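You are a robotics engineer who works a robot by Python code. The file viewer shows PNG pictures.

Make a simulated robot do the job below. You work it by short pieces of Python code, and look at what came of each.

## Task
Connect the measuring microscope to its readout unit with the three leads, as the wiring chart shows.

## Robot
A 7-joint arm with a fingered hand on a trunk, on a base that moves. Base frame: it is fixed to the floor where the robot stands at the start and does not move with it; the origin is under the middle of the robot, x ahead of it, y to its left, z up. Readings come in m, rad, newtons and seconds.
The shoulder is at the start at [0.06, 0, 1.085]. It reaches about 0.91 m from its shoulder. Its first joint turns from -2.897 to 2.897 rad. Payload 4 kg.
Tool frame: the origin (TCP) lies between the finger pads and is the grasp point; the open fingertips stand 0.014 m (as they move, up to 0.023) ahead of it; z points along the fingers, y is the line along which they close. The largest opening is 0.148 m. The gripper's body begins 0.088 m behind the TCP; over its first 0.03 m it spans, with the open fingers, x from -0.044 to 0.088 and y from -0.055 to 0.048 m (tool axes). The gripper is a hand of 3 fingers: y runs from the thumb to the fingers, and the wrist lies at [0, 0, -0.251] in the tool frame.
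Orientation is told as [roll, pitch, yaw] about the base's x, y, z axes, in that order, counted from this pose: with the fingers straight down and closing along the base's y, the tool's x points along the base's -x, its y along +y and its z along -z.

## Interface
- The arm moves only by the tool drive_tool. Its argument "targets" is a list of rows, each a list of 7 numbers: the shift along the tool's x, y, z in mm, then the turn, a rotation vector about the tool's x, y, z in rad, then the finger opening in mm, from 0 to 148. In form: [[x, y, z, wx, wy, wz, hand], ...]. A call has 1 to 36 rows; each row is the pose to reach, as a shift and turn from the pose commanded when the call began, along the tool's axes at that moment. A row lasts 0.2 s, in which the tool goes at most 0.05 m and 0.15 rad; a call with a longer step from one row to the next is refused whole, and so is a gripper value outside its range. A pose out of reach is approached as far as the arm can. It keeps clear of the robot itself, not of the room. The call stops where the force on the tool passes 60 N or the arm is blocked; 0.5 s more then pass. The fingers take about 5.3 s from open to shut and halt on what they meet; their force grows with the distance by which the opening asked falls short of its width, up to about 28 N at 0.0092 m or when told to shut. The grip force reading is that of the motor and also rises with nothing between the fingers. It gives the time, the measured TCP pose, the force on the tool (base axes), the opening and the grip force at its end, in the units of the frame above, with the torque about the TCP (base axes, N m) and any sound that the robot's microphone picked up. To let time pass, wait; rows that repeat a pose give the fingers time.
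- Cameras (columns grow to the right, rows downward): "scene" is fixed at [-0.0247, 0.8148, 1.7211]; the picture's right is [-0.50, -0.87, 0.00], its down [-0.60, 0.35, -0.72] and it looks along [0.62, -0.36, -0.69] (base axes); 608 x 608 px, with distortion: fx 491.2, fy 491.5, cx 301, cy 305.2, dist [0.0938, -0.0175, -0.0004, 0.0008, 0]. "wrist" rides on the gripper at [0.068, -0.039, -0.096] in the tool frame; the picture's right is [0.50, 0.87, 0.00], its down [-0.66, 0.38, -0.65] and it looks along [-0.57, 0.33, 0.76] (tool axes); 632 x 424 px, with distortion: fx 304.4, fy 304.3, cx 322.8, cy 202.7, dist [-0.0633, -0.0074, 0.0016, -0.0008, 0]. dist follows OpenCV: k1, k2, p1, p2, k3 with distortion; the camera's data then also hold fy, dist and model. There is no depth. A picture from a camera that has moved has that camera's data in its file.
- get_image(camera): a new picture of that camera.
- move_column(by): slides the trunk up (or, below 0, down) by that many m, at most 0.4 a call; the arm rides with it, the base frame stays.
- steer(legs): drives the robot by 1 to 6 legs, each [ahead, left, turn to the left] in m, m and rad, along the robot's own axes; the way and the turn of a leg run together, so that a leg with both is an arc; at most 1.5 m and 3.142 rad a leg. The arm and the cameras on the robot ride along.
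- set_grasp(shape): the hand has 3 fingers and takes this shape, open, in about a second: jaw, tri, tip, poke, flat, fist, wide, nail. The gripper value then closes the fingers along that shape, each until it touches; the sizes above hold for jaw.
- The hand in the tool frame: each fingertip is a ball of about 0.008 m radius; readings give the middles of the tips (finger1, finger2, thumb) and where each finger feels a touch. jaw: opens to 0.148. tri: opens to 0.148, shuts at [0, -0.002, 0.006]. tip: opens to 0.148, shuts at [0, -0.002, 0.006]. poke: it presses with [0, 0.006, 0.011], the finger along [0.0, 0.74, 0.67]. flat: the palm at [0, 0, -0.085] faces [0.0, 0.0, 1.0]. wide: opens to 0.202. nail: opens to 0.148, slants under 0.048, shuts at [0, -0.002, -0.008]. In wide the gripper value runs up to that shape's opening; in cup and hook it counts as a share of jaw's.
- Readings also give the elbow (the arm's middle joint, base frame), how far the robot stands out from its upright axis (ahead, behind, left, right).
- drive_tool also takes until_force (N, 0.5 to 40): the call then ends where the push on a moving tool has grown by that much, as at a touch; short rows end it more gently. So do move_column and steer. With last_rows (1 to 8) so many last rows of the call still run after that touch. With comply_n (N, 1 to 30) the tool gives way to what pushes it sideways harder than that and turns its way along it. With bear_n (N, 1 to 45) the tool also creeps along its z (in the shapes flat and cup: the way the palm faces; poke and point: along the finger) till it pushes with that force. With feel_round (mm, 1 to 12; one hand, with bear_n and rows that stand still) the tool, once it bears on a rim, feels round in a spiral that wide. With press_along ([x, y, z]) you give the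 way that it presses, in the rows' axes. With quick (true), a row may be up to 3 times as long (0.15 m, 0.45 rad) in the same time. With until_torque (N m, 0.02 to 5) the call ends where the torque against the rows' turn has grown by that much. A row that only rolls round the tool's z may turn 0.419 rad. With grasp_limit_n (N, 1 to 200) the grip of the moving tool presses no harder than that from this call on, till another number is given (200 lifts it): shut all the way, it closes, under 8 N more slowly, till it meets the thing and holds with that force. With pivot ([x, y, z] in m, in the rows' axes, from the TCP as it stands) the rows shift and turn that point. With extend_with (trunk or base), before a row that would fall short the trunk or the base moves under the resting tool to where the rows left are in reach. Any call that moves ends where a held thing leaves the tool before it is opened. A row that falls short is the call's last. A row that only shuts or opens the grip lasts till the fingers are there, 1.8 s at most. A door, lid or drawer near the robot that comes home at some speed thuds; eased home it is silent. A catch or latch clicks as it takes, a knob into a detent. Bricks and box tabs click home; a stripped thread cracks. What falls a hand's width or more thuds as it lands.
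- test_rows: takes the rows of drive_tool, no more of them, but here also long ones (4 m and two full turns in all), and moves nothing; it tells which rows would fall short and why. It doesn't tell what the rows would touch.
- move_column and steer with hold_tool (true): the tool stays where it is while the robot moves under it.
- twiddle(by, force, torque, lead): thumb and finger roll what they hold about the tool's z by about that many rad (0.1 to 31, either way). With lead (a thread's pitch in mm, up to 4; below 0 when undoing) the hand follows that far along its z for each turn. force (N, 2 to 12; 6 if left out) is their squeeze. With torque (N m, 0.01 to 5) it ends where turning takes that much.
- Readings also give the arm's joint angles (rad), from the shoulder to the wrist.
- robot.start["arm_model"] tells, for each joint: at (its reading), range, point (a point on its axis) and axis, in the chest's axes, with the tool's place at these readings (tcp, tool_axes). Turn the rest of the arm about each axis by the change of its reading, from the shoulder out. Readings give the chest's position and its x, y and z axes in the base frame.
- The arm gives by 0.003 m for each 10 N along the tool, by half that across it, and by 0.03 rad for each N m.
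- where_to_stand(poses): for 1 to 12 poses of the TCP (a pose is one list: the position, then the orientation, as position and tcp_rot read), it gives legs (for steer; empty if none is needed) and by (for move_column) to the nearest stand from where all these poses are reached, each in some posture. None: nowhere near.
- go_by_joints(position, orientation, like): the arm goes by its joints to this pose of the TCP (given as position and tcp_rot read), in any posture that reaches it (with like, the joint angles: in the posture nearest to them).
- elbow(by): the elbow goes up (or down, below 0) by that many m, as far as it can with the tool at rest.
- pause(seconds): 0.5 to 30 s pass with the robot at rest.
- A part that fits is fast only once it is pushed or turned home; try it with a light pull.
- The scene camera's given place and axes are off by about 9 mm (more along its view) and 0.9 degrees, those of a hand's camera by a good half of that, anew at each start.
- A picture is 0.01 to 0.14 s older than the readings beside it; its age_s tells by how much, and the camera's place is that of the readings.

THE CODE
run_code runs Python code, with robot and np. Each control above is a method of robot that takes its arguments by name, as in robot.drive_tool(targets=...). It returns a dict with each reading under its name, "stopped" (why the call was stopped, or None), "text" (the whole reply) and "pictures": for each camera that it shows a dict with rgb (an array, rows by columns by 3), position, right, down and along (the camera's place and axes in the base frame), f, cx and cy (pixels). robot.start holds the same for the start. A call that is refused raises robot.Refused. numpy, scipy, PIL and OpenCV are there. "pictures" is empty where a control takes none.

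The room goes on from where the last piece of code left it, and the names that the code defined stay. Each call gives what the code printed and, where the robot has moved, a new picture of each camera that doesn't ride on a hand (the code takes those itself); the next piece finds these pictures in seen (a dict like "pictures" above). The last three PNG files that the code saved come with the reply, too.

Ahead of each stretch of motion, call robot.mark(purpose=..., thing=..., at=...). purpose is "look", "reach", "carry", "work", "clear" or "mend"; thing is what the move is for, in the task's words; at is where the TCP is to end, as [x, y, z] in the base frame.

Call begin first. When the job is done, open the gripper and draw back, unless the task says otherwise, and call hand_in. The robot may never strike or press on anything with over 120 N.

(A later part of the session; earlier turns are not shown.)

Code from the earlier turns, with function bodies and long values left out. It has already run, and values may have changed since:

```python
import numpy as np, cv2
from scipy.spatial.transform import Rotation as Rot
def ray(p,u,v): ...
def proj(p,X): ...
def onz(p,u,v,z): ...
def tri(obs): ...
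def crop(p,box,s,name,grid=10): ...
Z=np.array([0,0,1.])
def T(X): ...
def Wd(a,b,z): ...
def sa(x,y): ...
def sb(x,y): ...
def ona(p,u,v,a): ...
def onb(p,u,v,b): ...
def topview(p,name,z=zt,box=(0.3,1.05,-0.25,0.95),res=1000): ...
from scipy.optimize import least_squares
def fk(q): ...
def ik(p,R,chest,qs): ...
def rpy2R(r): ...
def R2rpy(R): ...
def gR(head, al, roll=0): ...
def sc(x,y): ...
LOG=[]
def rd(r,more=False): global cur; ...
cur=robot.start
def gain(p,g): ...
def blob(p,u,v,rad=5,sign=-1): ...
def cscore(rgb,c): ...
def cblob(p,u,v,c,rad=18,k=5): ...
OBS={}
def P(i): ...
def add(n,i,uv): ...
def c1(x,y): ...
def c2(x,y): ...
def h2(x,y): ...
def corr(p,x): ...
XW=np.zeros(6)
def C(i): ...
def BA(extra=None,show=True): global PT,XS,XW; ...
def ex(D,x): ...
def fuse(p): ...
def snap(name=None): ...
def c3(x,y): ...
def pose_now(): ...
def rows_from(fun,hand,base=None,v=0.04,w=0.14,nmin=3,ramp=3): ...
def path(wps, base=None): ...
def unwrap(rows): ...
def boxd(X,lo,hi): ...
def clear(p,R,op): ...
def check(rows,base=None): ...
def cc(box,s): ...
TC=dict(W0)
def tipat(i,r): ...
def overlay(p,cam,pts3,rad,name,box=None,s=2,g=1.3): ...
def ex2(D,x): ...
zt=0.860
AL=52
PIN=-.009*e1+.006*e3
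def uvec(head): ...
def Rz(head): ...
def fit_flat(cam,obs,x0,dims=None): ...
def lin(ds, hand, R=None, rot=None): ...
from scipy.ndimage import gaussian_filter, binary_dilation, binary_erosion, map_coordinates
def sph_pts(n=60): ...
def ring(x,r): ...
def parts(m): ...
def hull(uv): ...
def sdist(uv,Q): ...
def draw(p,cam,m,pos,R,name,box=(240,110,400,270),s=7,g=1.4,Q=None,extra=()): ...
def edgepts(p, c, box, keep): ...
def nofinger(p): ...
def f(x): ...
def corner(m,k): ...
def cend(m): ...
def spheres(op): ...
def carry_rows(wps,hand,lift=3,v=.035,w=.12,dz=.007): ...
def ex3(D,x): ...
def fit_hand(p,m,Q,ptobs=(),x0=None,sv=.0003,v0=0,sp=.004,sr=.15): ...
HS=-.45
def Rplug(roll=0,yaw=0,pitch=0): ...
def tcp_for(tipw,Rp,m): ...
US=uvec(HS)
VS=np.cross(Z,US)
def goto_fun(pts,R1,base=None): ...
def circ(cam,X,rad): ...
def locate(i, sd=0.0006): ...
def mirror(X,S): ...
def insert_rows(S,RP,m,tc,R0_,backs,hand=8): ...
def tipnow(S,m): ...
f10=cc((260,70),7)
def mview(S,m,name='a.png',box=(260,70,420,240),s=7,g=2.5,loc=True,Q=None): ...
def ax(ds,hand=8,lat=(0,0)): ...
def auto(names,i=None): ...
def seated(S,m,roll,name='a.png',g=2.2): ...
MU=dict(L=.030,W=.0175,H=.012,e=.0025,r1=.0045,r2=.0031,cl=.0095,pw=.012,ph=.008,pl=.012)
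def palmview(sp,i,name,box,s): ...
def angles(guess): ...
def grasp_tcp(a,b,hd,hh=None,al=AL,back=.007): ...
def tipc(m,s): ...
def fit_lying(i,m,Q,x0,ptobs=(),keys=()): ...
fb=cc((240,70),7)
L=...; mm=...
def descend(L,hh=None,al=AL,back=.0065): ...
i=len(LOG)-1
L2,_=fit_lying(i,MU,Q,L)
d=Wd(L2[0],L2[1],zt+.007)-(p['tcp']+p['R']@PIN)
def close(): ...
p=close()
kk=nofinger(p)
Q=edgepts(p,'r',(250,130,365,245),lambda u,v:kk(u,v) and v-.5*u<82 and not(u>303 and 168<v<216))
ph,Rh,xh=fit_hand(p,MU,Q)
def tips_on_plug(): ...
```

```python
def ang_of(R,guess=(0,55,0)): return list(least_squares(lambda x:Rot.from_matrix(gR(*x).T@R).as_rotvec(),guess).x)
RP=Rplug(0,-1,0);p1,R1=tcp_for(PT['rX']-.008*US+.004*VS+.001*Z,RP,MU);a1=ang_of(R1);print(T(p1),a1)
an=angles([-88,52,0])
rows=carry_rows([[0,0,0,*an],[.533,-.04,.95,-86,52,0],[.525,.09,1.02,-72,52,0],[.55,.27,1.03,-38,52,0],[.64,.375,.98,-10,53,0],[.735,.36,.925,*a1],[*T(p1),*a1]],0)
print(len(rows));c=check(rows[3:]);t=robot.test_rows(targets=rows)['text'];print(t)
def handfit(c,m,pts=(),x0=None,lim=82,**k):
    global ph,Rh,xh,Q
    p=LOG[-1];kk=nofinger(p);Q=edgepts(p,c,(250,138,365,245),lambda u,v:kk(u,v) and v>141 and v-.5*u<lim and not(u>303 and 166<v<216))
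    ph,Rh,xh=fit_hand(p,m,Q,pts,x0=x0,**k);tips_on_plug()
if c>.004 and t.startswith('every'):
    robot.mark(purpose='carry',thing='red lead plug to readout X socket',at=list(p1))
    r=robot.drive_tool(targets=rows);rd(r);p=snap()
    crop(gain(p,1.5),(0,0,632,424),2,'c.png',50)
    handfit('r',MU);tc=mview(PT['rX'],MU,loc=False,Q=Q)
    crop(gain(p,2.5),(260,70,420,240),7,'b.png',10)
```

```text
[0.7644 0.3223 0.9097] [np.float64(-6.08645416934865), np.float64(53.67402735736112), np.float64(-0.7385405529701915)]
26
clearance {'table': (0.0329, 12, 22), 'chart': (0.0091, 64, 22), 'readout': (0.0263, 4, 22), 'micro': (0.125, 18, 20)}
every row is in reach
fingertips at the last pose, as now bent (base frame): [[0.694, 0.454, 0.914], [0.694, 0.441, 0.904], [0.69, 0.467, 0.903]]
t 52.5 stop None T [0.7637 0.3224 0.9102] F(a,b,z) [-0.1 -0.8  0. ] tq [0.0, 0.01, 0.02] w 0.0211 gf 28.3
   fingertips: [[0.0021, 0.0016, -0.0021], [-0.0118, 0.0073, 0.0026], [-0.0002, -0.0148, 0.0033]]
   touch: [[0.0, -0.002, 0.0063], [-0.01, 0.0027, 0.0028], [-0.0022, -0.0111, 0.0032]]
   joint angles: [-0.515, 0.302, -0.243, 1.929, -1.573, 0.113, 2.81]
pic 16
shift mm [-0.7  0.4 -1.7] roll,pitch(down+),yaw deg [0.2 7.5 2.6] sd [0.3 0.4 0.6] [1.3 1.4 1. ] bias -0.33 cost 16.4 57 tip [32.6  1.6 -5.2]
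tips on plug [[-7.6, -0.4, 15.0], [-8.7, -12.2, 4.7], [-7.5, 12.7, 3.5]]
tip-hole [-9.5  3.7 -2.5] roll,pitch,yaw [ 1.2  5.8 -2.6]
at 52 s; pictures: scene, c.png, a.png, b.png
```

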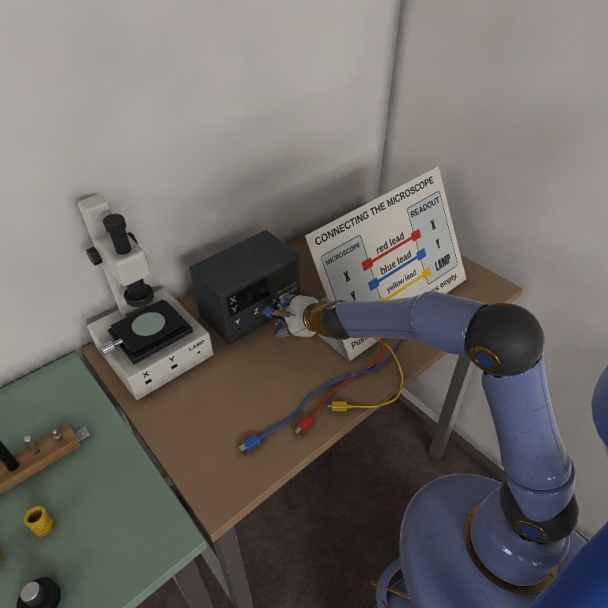

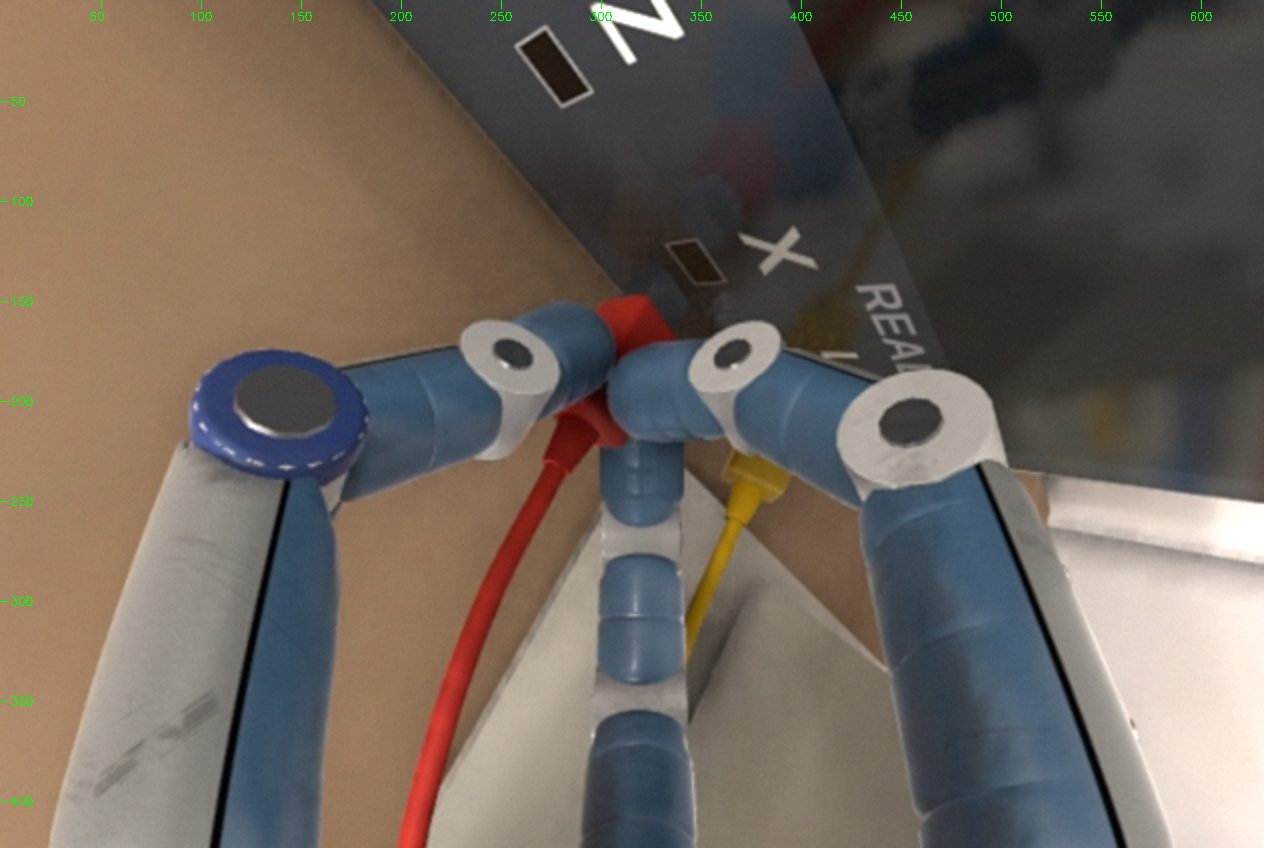

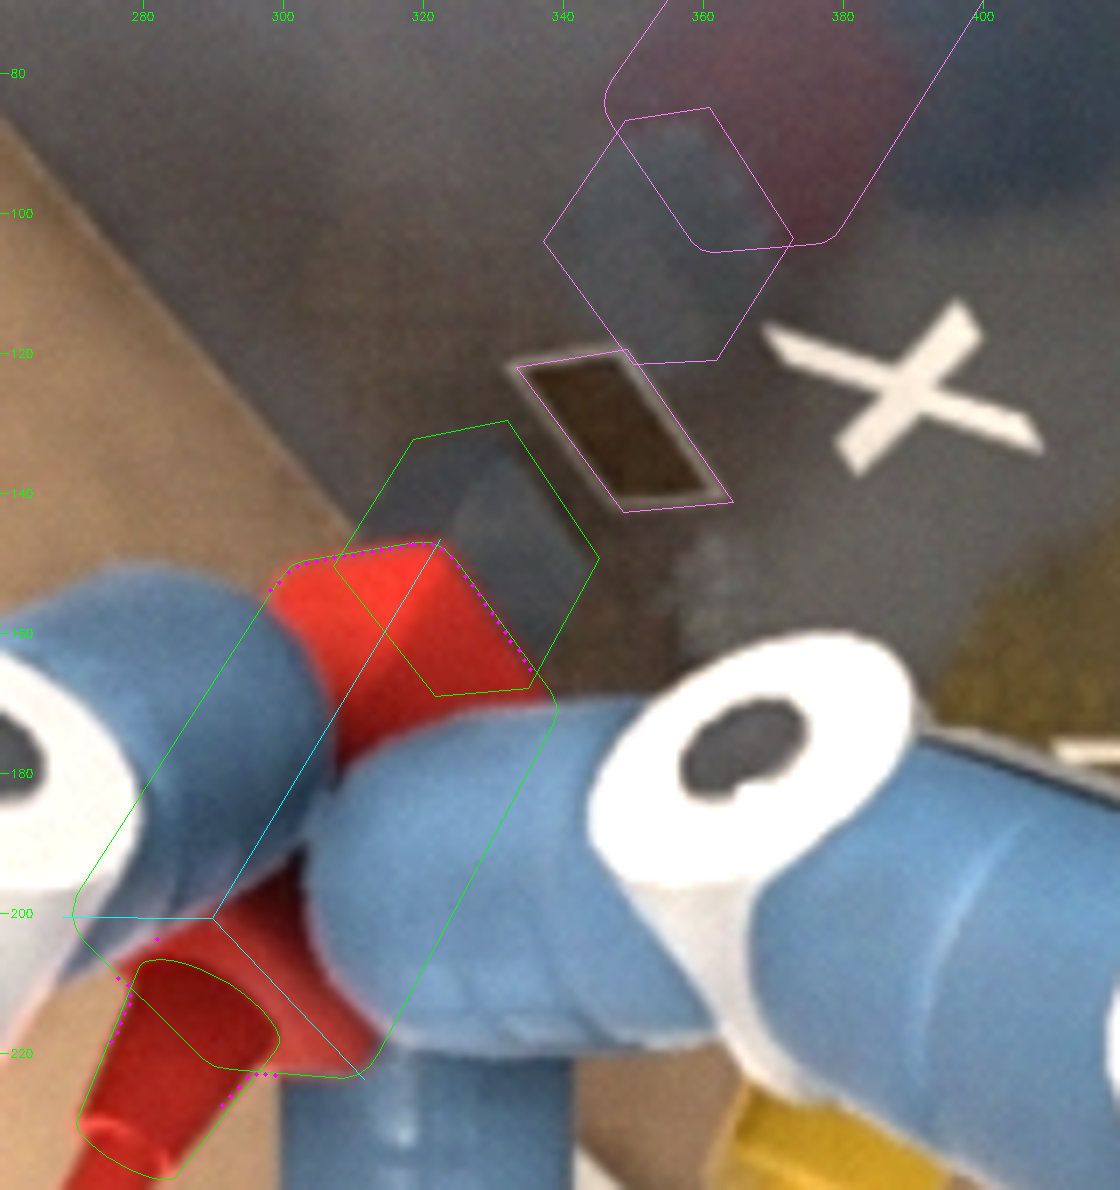

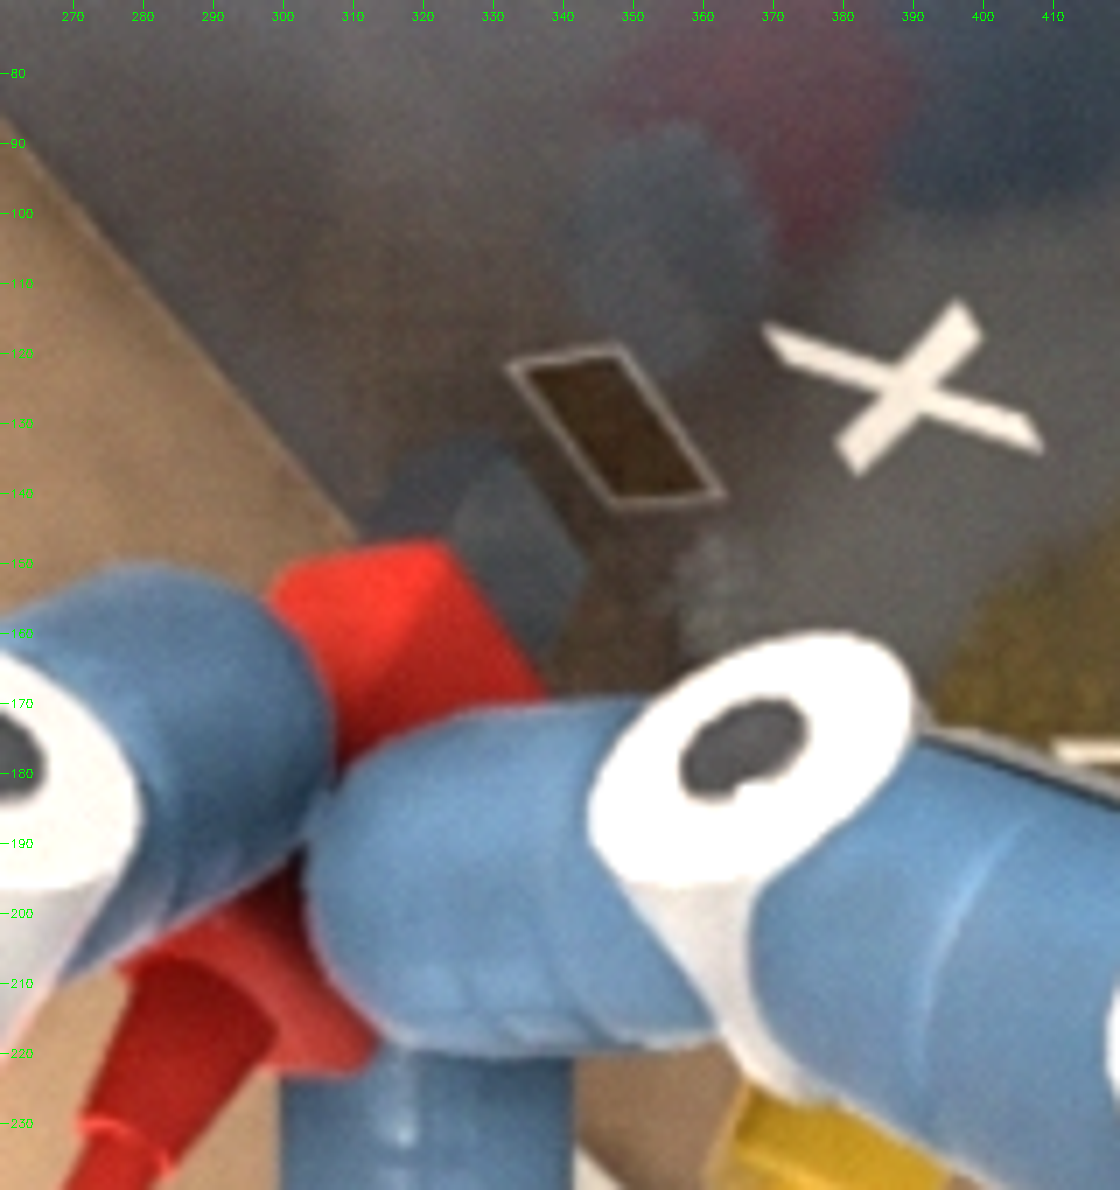

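```python
def diag(c):
    c=np.c_[np.array(c,float),np.ones(4)];x=np.cross(np.cross(c[0],c[2]),np.cross(c[1],c[3]));return x[:2]/x[2]
add('rX',16,diag([f10(508,366),f10(619,346),f10(724,494),f10(616,505)]));add('qX',16,f10(908,392));add('rZ',16,diag([h2(516,45),h2(546,26),h2(594,92),h2(563,107)]))
OBS['qX'].pop(11,None)
BA(ex3,show=False)
for n in('rLamp','rX','rZ','rY','qX','qL'): print(n,T(PT[n]),{i:(proj(C(i),PT[n])[0]-uv).round(1).tolist() for i,uv in OBS[n].items()})
MU['pl']=.0113
kk=nofinger(p);Q=edgepts(p,'r',(250,138,365,245),lambda u,v:kk(u,v) and v>141 and v-.5*u<89 and not(166<v<212))
ph,Rh,xh=fit_hand(p,MU,Q,[(cend(MU),f10(123,1150))],v0=.0003);tips_on_plug()
tc=mview(PT['rX'],MU,Q=Q,box=(260,60,420,245),s=6,g=2.8)
```

```text
XW [-0.0019 -0.0075  0.0003  0.0022 -0.0023  0.0079] sd [0.0013 0.0012 0.0014 0.0003 0.0005 0.0005]
XS [-0.0021 -0.0087  0.0128  0.0035  0.0074 -0.0054] cost 22.956730743744032 277
rLamp [0.8049 0.2653 0.8977] {1: [-0.5, -0.2], 2: [0.2, -0.1], 8: [-0.6, -0.3], 9: [0.7, -0.5]}
rX [0.8054 0.3175 0.898 ] {'s': [-0.2, 0.1], 1: [-0.5, -0.3], 2: [0.3, -0.0], 8: [-0.4, -0.0], 9: [0.9, -1.3], 16: [0.4, 0.2]}
rZ [0.8059 0.3693 0.8979] {'s': [-0.1, 0.1], 0: [0.1, 0.2], 1: [-0.4, -0.2], 2: [0.2, -0.0], 16: [0.4, 0.1]}
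rY [0.8061 0.4212 0.8978] {'s': [0.1, -0.1], 0: [0.4, 0.3], 1: [-0.5, -0.3], 2: [0.2, 0.0]}
qX [0.806  0.3174 0.9209] {8: [-0.7, -0.4], 2: [0.2, 0.0], 1: [-0.5, -0.4], 's': [0.1, 0.1], 9: [1.3, -0.8], 10: [-0.3, 0.8], 16: [0.4, -0.1]}
qL [0.8066 0.2826 0.916 ] {9: [0.6, -1.0], 8: [-0.6, 0.1], 10: [0.2, 0.7]}
shift mm [-1.   0.8 -1.2] roll,pitch(down+),yaw deg [0.2 7.  2.9] sd [0.3 0.3 0.5] [1.3 1.  0.7] bias -0.62 cost 5.6 63 tip [32.   2.1 -4.4]
tips on plug [[-7.1, -0.7, 14.6], [-8.4, -12.6, 4.3], [-7.1, 12.3, 3.0]]
locate [ 0.0416 -0.1018  0.1345] [-0.   0.1  0.1  0.6  0.  -0.6  0.1 -0.2  0.2]
tip-hole [-9.9  3.8 -1.5] roll,pitch,yaw [ 1.2  5.3 -2.3]
at 52 s; pictures: a.png
```

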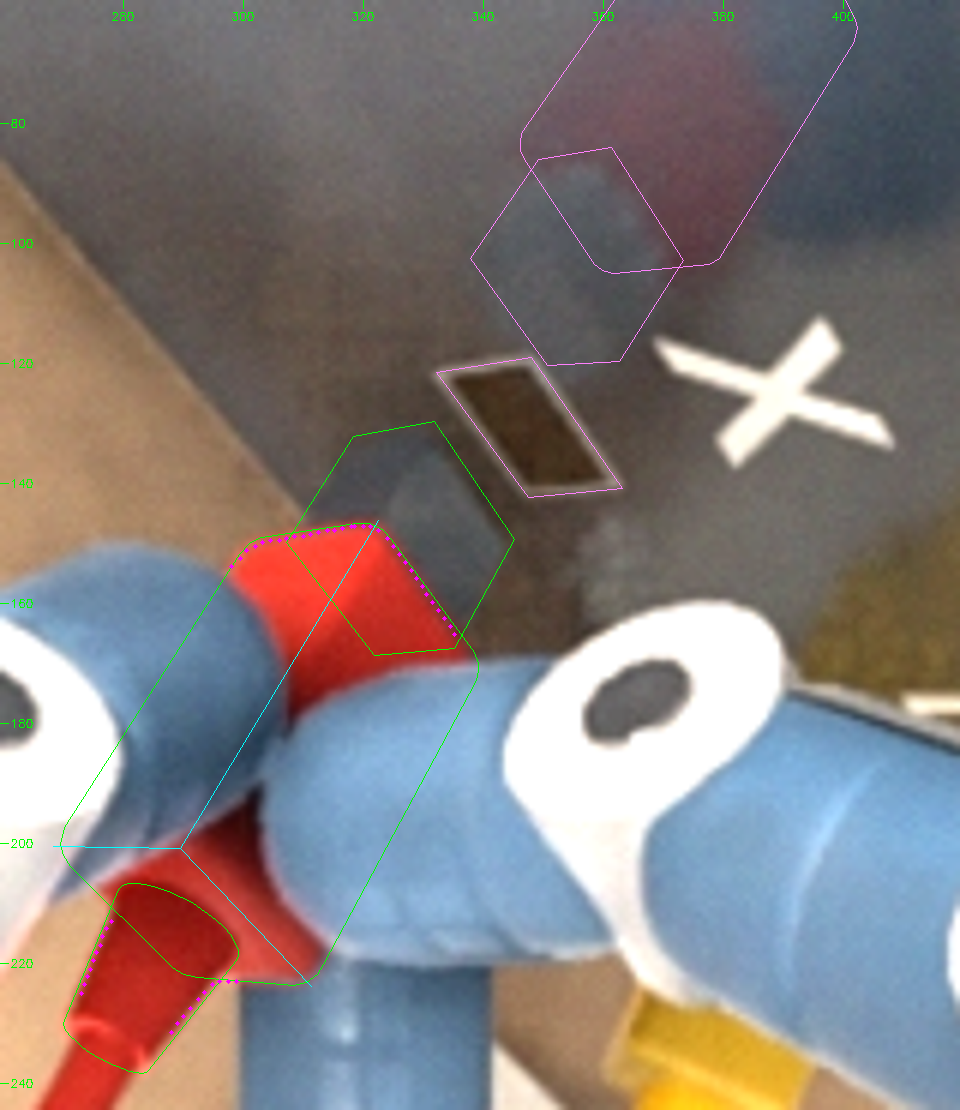

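```python
def deeper(d):
    global ph
    v=ph-corr(TC,XW)['position'];ph=ph+d*v/np.linalg.norm(v)
deeper(.0008)
def insert_rows(S,RP,m,tc,R0_,backs,hand=0,n0=3):
    rows=[]
    p1,R1=tcp_for(S-backs[0]*US,RP,m);e=Rot.from_matrix(R0_.T@R1).as_rotvec()
    for k in range(1,n0): rows.append([*(R0_.T@(p1-tc)*1000*k/n0),*(e*k/n0),hand])
    for bk in backs:
        p1,_=tcp_for(S-bk*US,RP,m);rows.append([*(R0_.T@(p1-tc)*1000),*e,hand])
    return [[float(x) for x in r] for r in rows]
def rd(r,more=False):
    global cur
    cur=r
    print('t',r.get('t'),'stop',r['stopped'],'T',T(np.array(r['position'])),'F(a,b,z)',T(np.array(r['ft_force'])).round(1),'tq',r.get('torque'),'w',r['grip_width'],'gf',r['grip_force'])
    for l in r['text'].split('\n'):
        if not l.startswith(('t:','position','tcp_rot','ft_force','torque','grip_','shape','elbow','trunk','robot x','stands','chest','joints allow','stopped')): print('  ',l)
RP=Rplug(0,-1.5,.7)
rows=insert_rows(PT['rX'],RP,MU,tc,p['R'],np.r_[.005,.003,np.arange(.0015,-.0141,-.0012)]);print(len(rows));check(rows);t=robot.test_rows(targets=rows)['text'];print(t)
if t.startswith('every'):
    robot.mark(purpose='work',thing='push red plug home in readout X socket',at=list(tcp_for(PT['rX']+.011*US,RP,MU)[0]))
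    r=robot.drive_tool(targets=rows,until_force=11);rd(r);p=snap();auto(['qX'])
    tc=mview(PT['rX'],MU,box=(260,70,420,245),s=6);tips_on_plug()
```

```text
17
clearance {'table': (0.0328, 19, 2), 'chart': (0.0051, 65, 4), 'readout': (0.0069, 5, 16), 'micro': (0.1194, 147, 16)}
every row is in reach
fingertips at the last pose, as now bent (base frame): [[0.713, 0.455, 0.913], [0.714, 0.443, 0.903], [0.712, 0.468, 0.901]]
t 55.4 stop stopped in row 12: the force on the tool changed by as much as was asked; the commanded pose now lies on the row's line, as far along as the tool got T [0.7728 0.3194 0.9118] F(a,b,z) [-2.9  1.3  1.5] tq [0.0, 0.03, 0.03] w 0.0185 gf 28.0
   fingertips: [[0.0009, 0.0018, -0.0022], [-0.0114, 0.0087, 0.0042], [-0.0005, -0.0144, 0.0042]]
   touch: [[-0.003, 0.0028, 0.0058], [-0.0091, 0.0048, 0.0028], [-0.0016, -0.0092, 0.0041]]
   joint angles: [0.438, 0.454, 0.906, 1.96, -2.002, 0.497, 2.95]
pic 17
qX [372.2049 135.3218] (np.float64(371.82822946250593), np.float64(136.24708497239322))
locate [0.2972 0.1893 0.1599] [ 0.  -0.1  0.4  0.4  0.3]
tip-hole [0.7 1.4 1.5] roll,pitch,yaw [ 0.3  0.6 -1.4]
tips on plug [[-8.1, -1.1, 14.4], [-6.9, -13.3, 4.9], [-6.7, 12.2, 3.1]]
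at 55 s; pictures: scene, a.png
```

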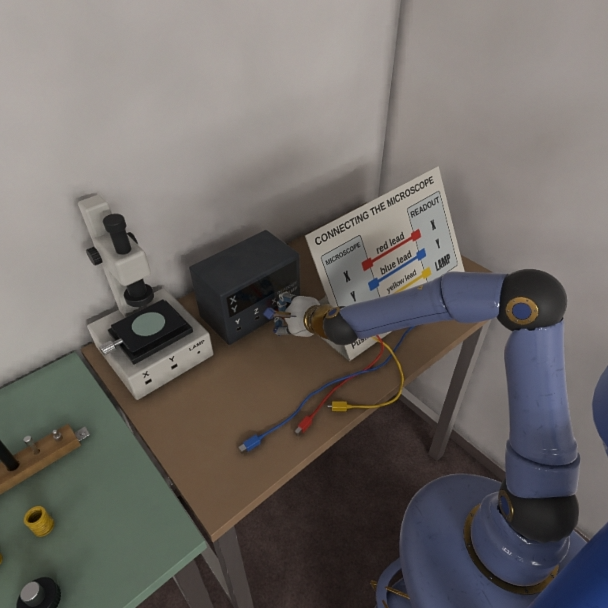

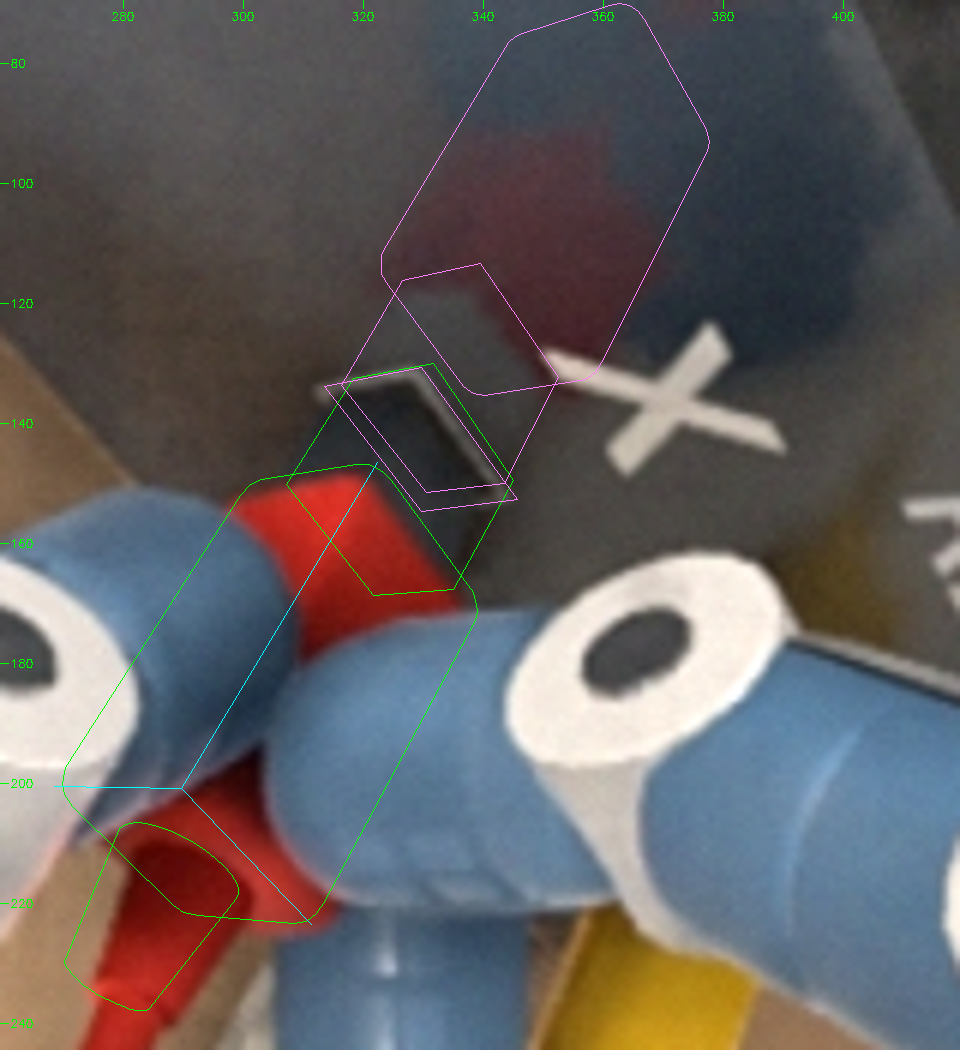

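```python
f11=cc((260,70),6)
kk=nofinger(p);Q=edgepts(p,'r',(250,138,365,250),lambda u,v:kk(u,v) and v>143 and v-.5*u<88 and not(166<v<214))
ph,Rh,xh=fit_hand(p,MU,Q,[(cend(MU),f11(137,1003))],v0=0);tips_on_plug()
tc=mview(PT['rX'],MU,Q=Q,box=(260,90,400,245),s=7,g=3)
crop(gain(p,4),(290,100,380,175),13,'b.png',10)
```

```text
shift mm [-1.8  0.4 -0.8] roll,pitch(down+),yaw deg [-0.3 12.6  4.2] sd [0.2 0.3 0.4] [1.2 0.9 0.7] bias -0.86 cost 6.8 61 tip [30.7  2.3 -6.5]
tips on plug [[-8.2, -1.1, 12.8], [-6.4, -13.2, 3.4], [-5.5, 12.2, 1.8]]
locate [0.2972 0.1893 0.1599] [ 0.  -0.1  0.4  0.4  0.3]
tip-hole [-0.7  2.  -0.2] roll,pitch,yaw [-0.   6.2 -0.1]
at 55 s; pictures: a.png, b.png
```

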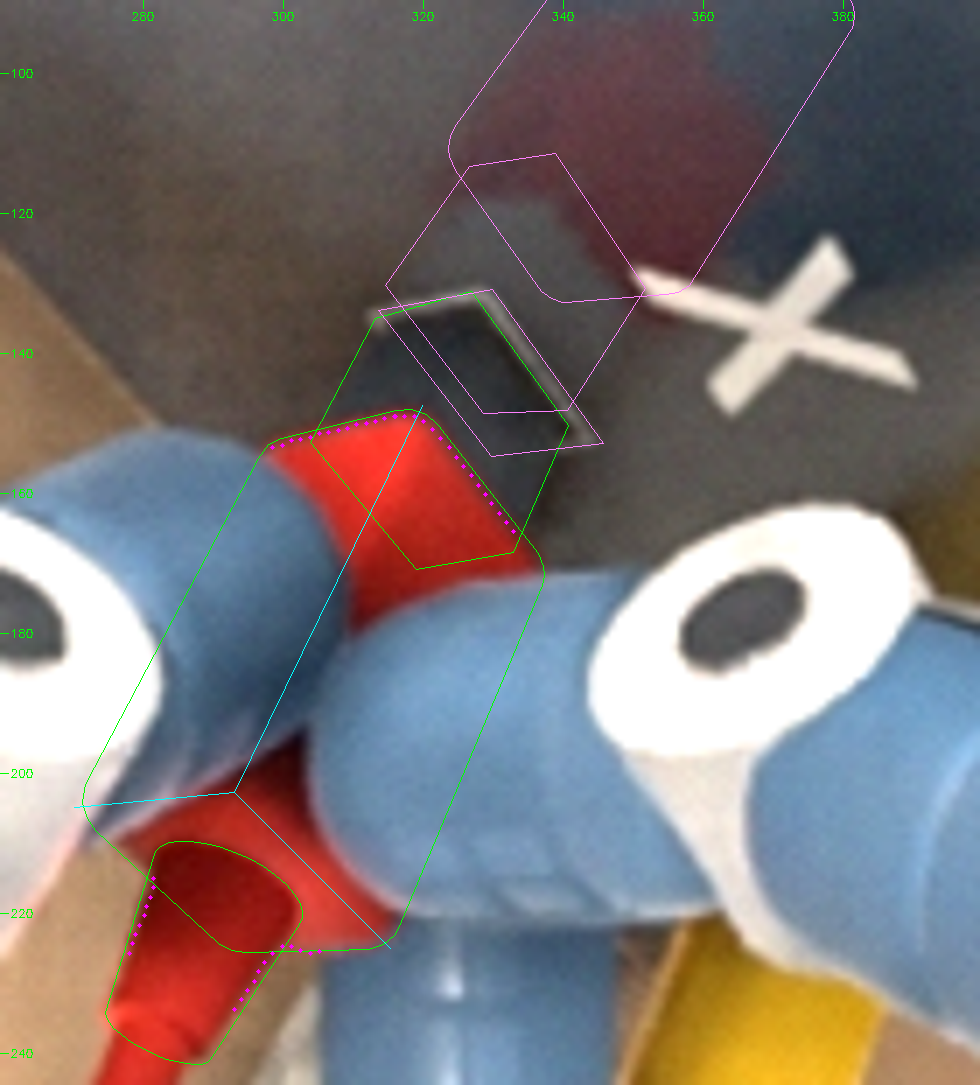

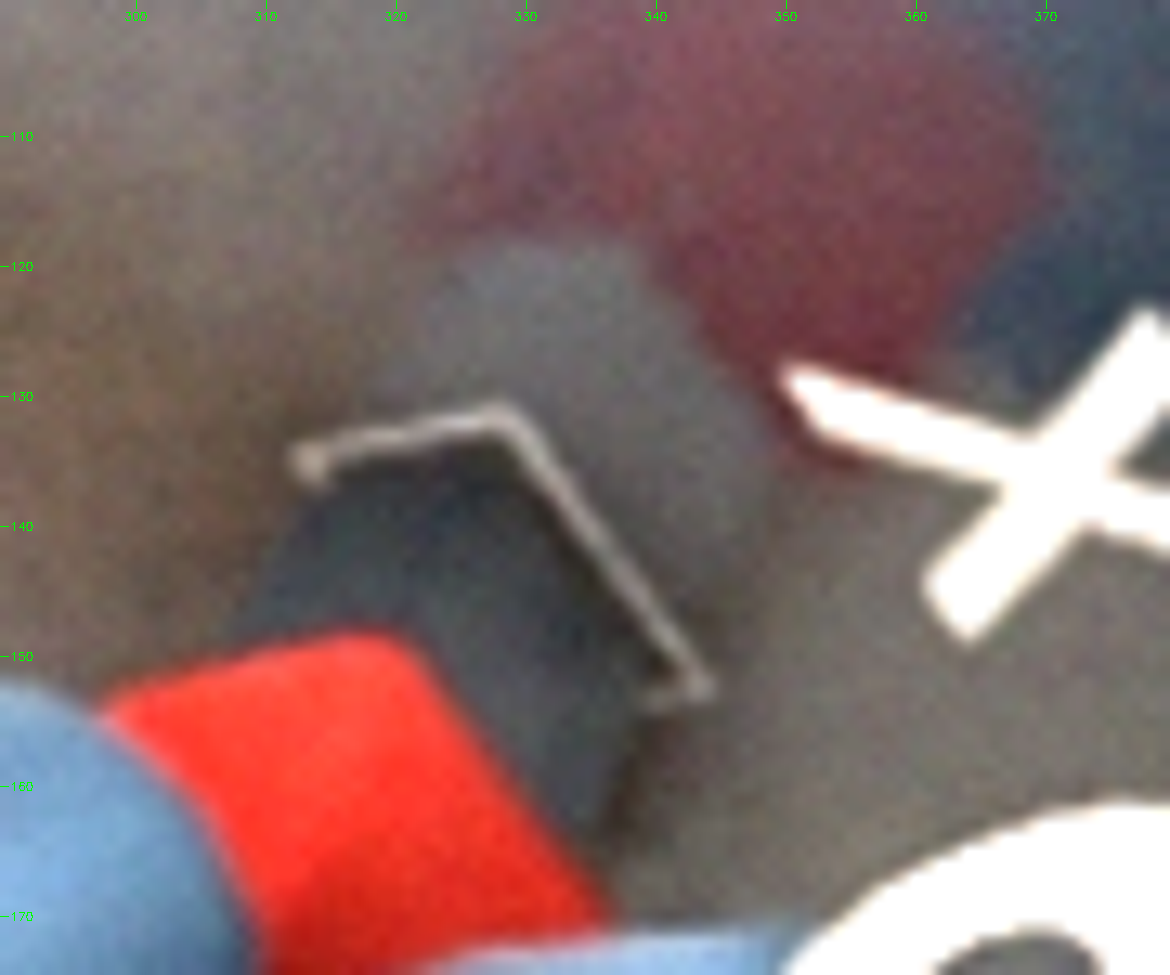

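```python
deeper(.0018)
f13=cc((290,100),13)
def holec(S): return np.array([S+a*.00695*VS+b*.005*Z for a,b in((1,-1),(1,1),(-1,1),(-1,-1))])
def locate2(S,uvs,sd=.0007):
    i=len(LOG)-1;H=holec(S)[:len(uvs)]
    def f(x):
        c=C(i);c['position']=c['position']+x
        return np.r_[((proj(c,H)-uvs)/.3).ravel(),x/sd]
    s=least_squares(f,np.zeros(3),x_scale=.001);print('locate',T(s.x)*1000,s.fun.round(1));return LOG[i]['tcp']+s.x
def mview(S,m,name='a.png',box=(260,90,400,245),s=7,g=2.5,loc=True,Q=None,tc=None):
    i=len(LOG)-1;p=LOG[i]
    if tc is None: tc=locate(i) if loc else p['tcp']
    cam=C(i);cam['position']=cam['position']+tc-p['tcp']
    Xs=[(X@Rh.T+ph)@p['R'].T+tc for X in parts(m)]
    hole=circ(cam,S,.0033) if 'pr' in m else proj(cam,holec(S))
    draw(p,corr(TC,XW),m,ph,Rh,name,box=box,s=s,g=g,Q=Q,extra=[hole]+[hull(proj(cam,mirror(Xs[j],S))) for j in(0,2)])
    d=tc+p['R']@(ph+Rh[:,0]*(m['L']/2+m['pl']))-S
    print('tip-hole',(np.array([d@US,d@VS,d[2]])*1000).round(1),'roll,pitch,yaw',Rot.from_matrix(Rz(HS).T@p['R']@Rh).as_rotvec(degrees=True).round(1));return tc
tc=mview(PT['rX'],MU,tc=locate2(PT['rX'],[f13(308,461),f13(505,415),f13(703,688)]))
RP=Rplug(0,-.5,1.5);p1,R1=tcp_for(PT['rX']-.0025*US-.0005*Z,RP,MU)
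rows=rows_from(goto_fun([p1],R1,(tc,p['R'])),0,(tc,p['R']),v=.003,w=.03,ramp=1);print(np.round(rows,3));check(rows)
robot.mark(purpose='work',thing='line up red plug with readout X socket',at=list(p1))
r=robot.drive_tool(targets=rows);rd(r);p=snap();auto(['qX'])
handfit('r',MU,lim=86);tc=mview(PT['rX'],MU,Q=Q,g=3)
crop(gain(p,4),(290,100,380,175),13,'b.png',10)
```

```text
locate [-0.0341  0.6245  1.4206] [-2.5 -1.9  0.4 -0.1  2.2  1.9 -0.2  0.9  2. ]
tip-hole [-0.2  1.5 -0.2] roll,pitch,yaw [-0.   6.2 -0.1]
[[-1.494 -0.264 -0.425 -0.014  0.023  0.003  0.   ]
 [-2.988 -0.528 -0.85  -0.029  0.047  0.006  0.   ]
 [-4.482 -0.791 -1.275 -0.043  0.07   0.009  0.   ]]
clearance {'table': (0.0305, 12, 2), 'chart': (0.0049, 65, 2), 'readout': (0.021, 5, 0), 'micro': (0.1288, 147, 0)}
t 56.6 stop None T [0.7703 0.3183 0.9063] F(a,b,z) [-0.7  2.5  0.1] tq [0.0, 0.02, 0.03] w 0.0185 gf 28.1
   fingertips: [[0.0011, 0.0009, -0.0017], [-0.0114, 0.0087, 0.0042], [-0.0005, -0.0144, 0.0042]]
   touch: [[-0.0033, 0.0022, 0.006], [-0.0081, 0.0052, 0.0033], [-0.0019, -0.01, 0.0042]]
   joint angles: [0.62, 0.628, 1.178, 2.03, -2.225, 0.728, 3.012]
pic 18
qX [377.9583 126.2267] (np.float64(377.8747581202488), np.float64(126.31330338631652))
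shift mm [-1.3  0.5 -1.1] roll,pitch(down+),yaw deg [ 0.2 10.6  5.9] sd [0.2 0.3 0.4] [1.2 1.1 0.8] bias -0.67 cost 16.7 62 tip [31.4  3.2 -5.9]
tips on plug [[-7.9, -0.0, 12.8], [-7.2, -13.1, 3.9], [-5.6, 12.3, 2.1]]
locate [0.0298 0.0096 0.0337] [ 0.  -0.   0.   0.   0.1]
tip-hole [-1.9  0.7 -1.8] roll,pitch,yaw [ 0.1 -0.6  0.9]
at 57 s; pictures: scene, a.png, b.png
```

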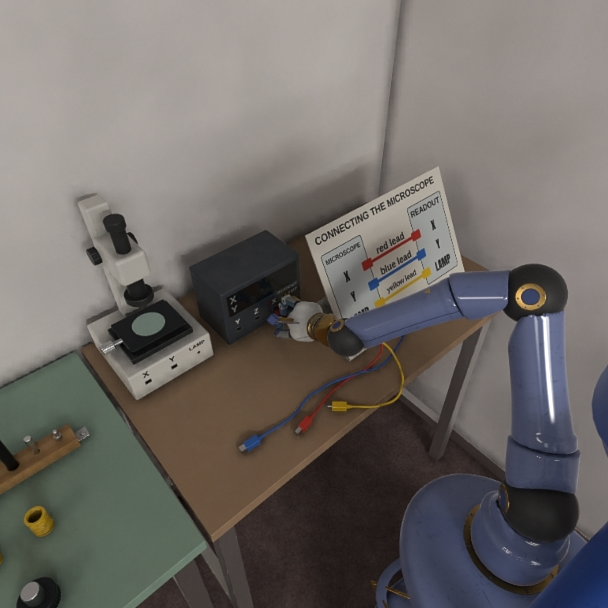

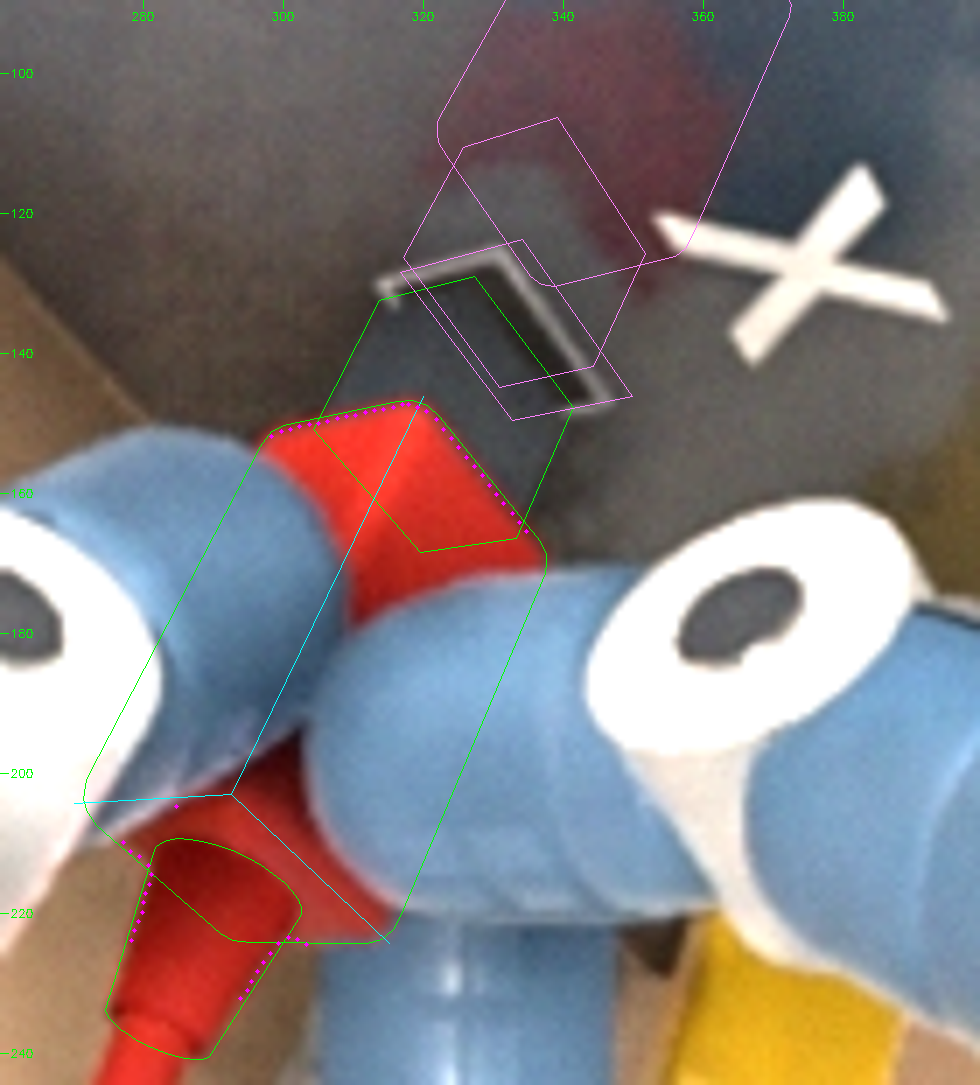

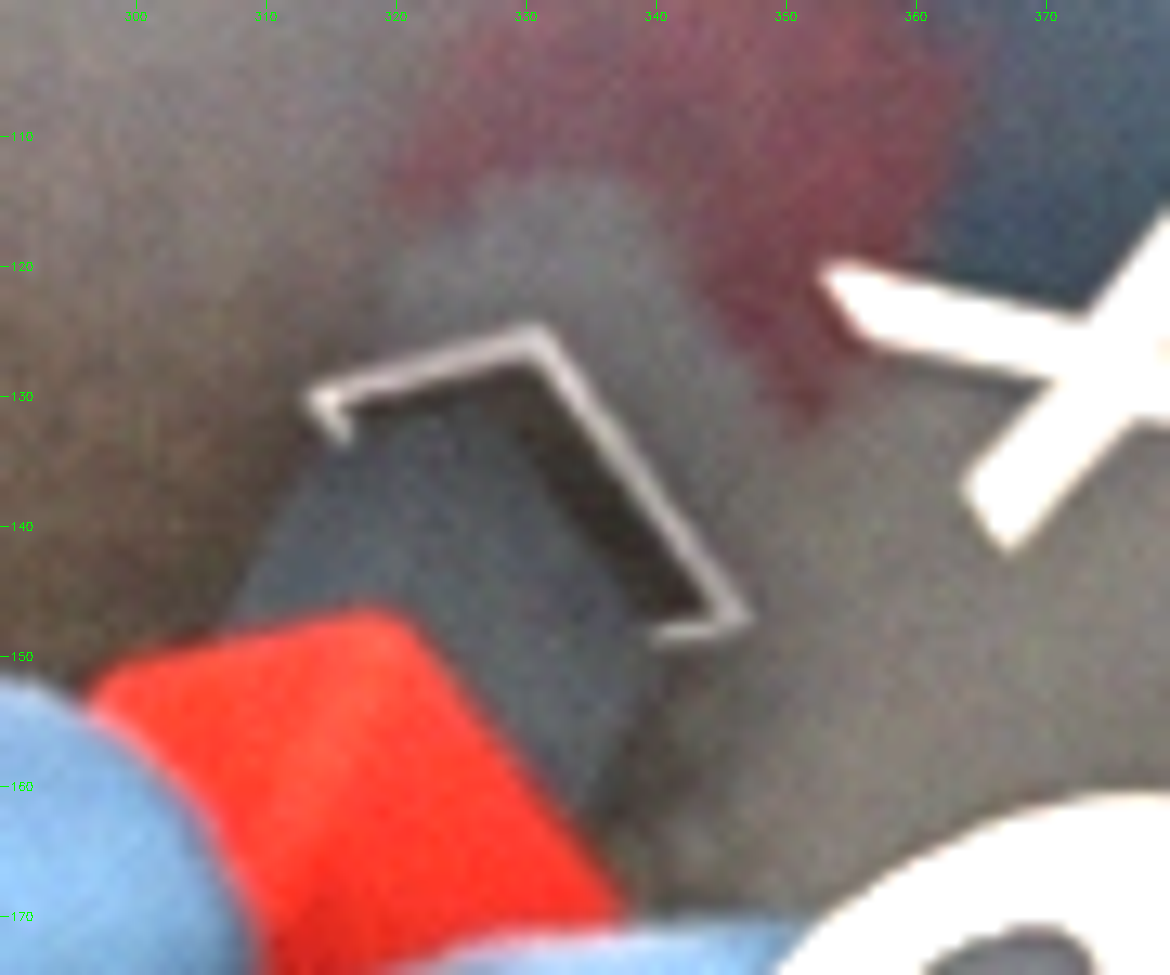

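```python
def mirrorpts(p,c,box,keep):
    w=p['rgb'].astype(np.float32);s={'y':w[...,1]-w[...,2],'r':w[...,0]-w[...,1],'b':w[...,2]-w[...,1]}[c]
    s=cv2.resize(gaussian_filter(s,.8)[box[1]:box[3],box[0]:box[2]],None,fx=6,fy=6,interpolation=cv2.INTER_CUBIC);return s
s_=mirrorpts(p,'r',(300,80,380,145),None)
import matplotlib;matplotlib.use('Agg');import matplotlib.pyplot as plt
plt.figure(figsize=(11,9));plt.imshow(s_,extent=(299.5,379.5,144.5,79.5),vmin=-6,vmax=18);plt.colorbar();plt.grid(alpha=.3);plt.savefig('a.png',bbox_inches='tight');plt.close()
crop(gain(p,2),(230,0,430,160),6,'b.png',10)
```

```text
Traceback (most recent call last):
  File "code48", line 5, in <module>
    import matplotlib;matplotlib.use('Agg');import matplotlib.pyplot as plt
    ^^^^^^^^^^^^^^^^^
ModuleNotFoundError: No module named 'matplotlib'
at 57 s; pictures: none, as the robot has not moved
```

```python
def chroma(p,c,lo,hi):
    w=p['rgb'].astype(np.float32);s={'y':w[...,1]-w[...,2],'r':w[...,0]-w[...,1],'b':w[...,2]-w[...,1]}[c]
    q=dict(p);q['rgb']=cv2.applyColorMap(np.clip((gaussian_filter(s,.7)-lo)/(hi-lo)*255,0,255).astype(np.uint8),cv2.COLORMAP_VIRIDIS)[...,::-1].copy();return q
crop(chroma(p,'r',-6,20),(290,80,380,155),13,'a.png',10)
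crop(gain(p,2),(230,0,430,160),6,'b.png',10)
```

```text
at 57 s; pictures: a.png, b.png
```

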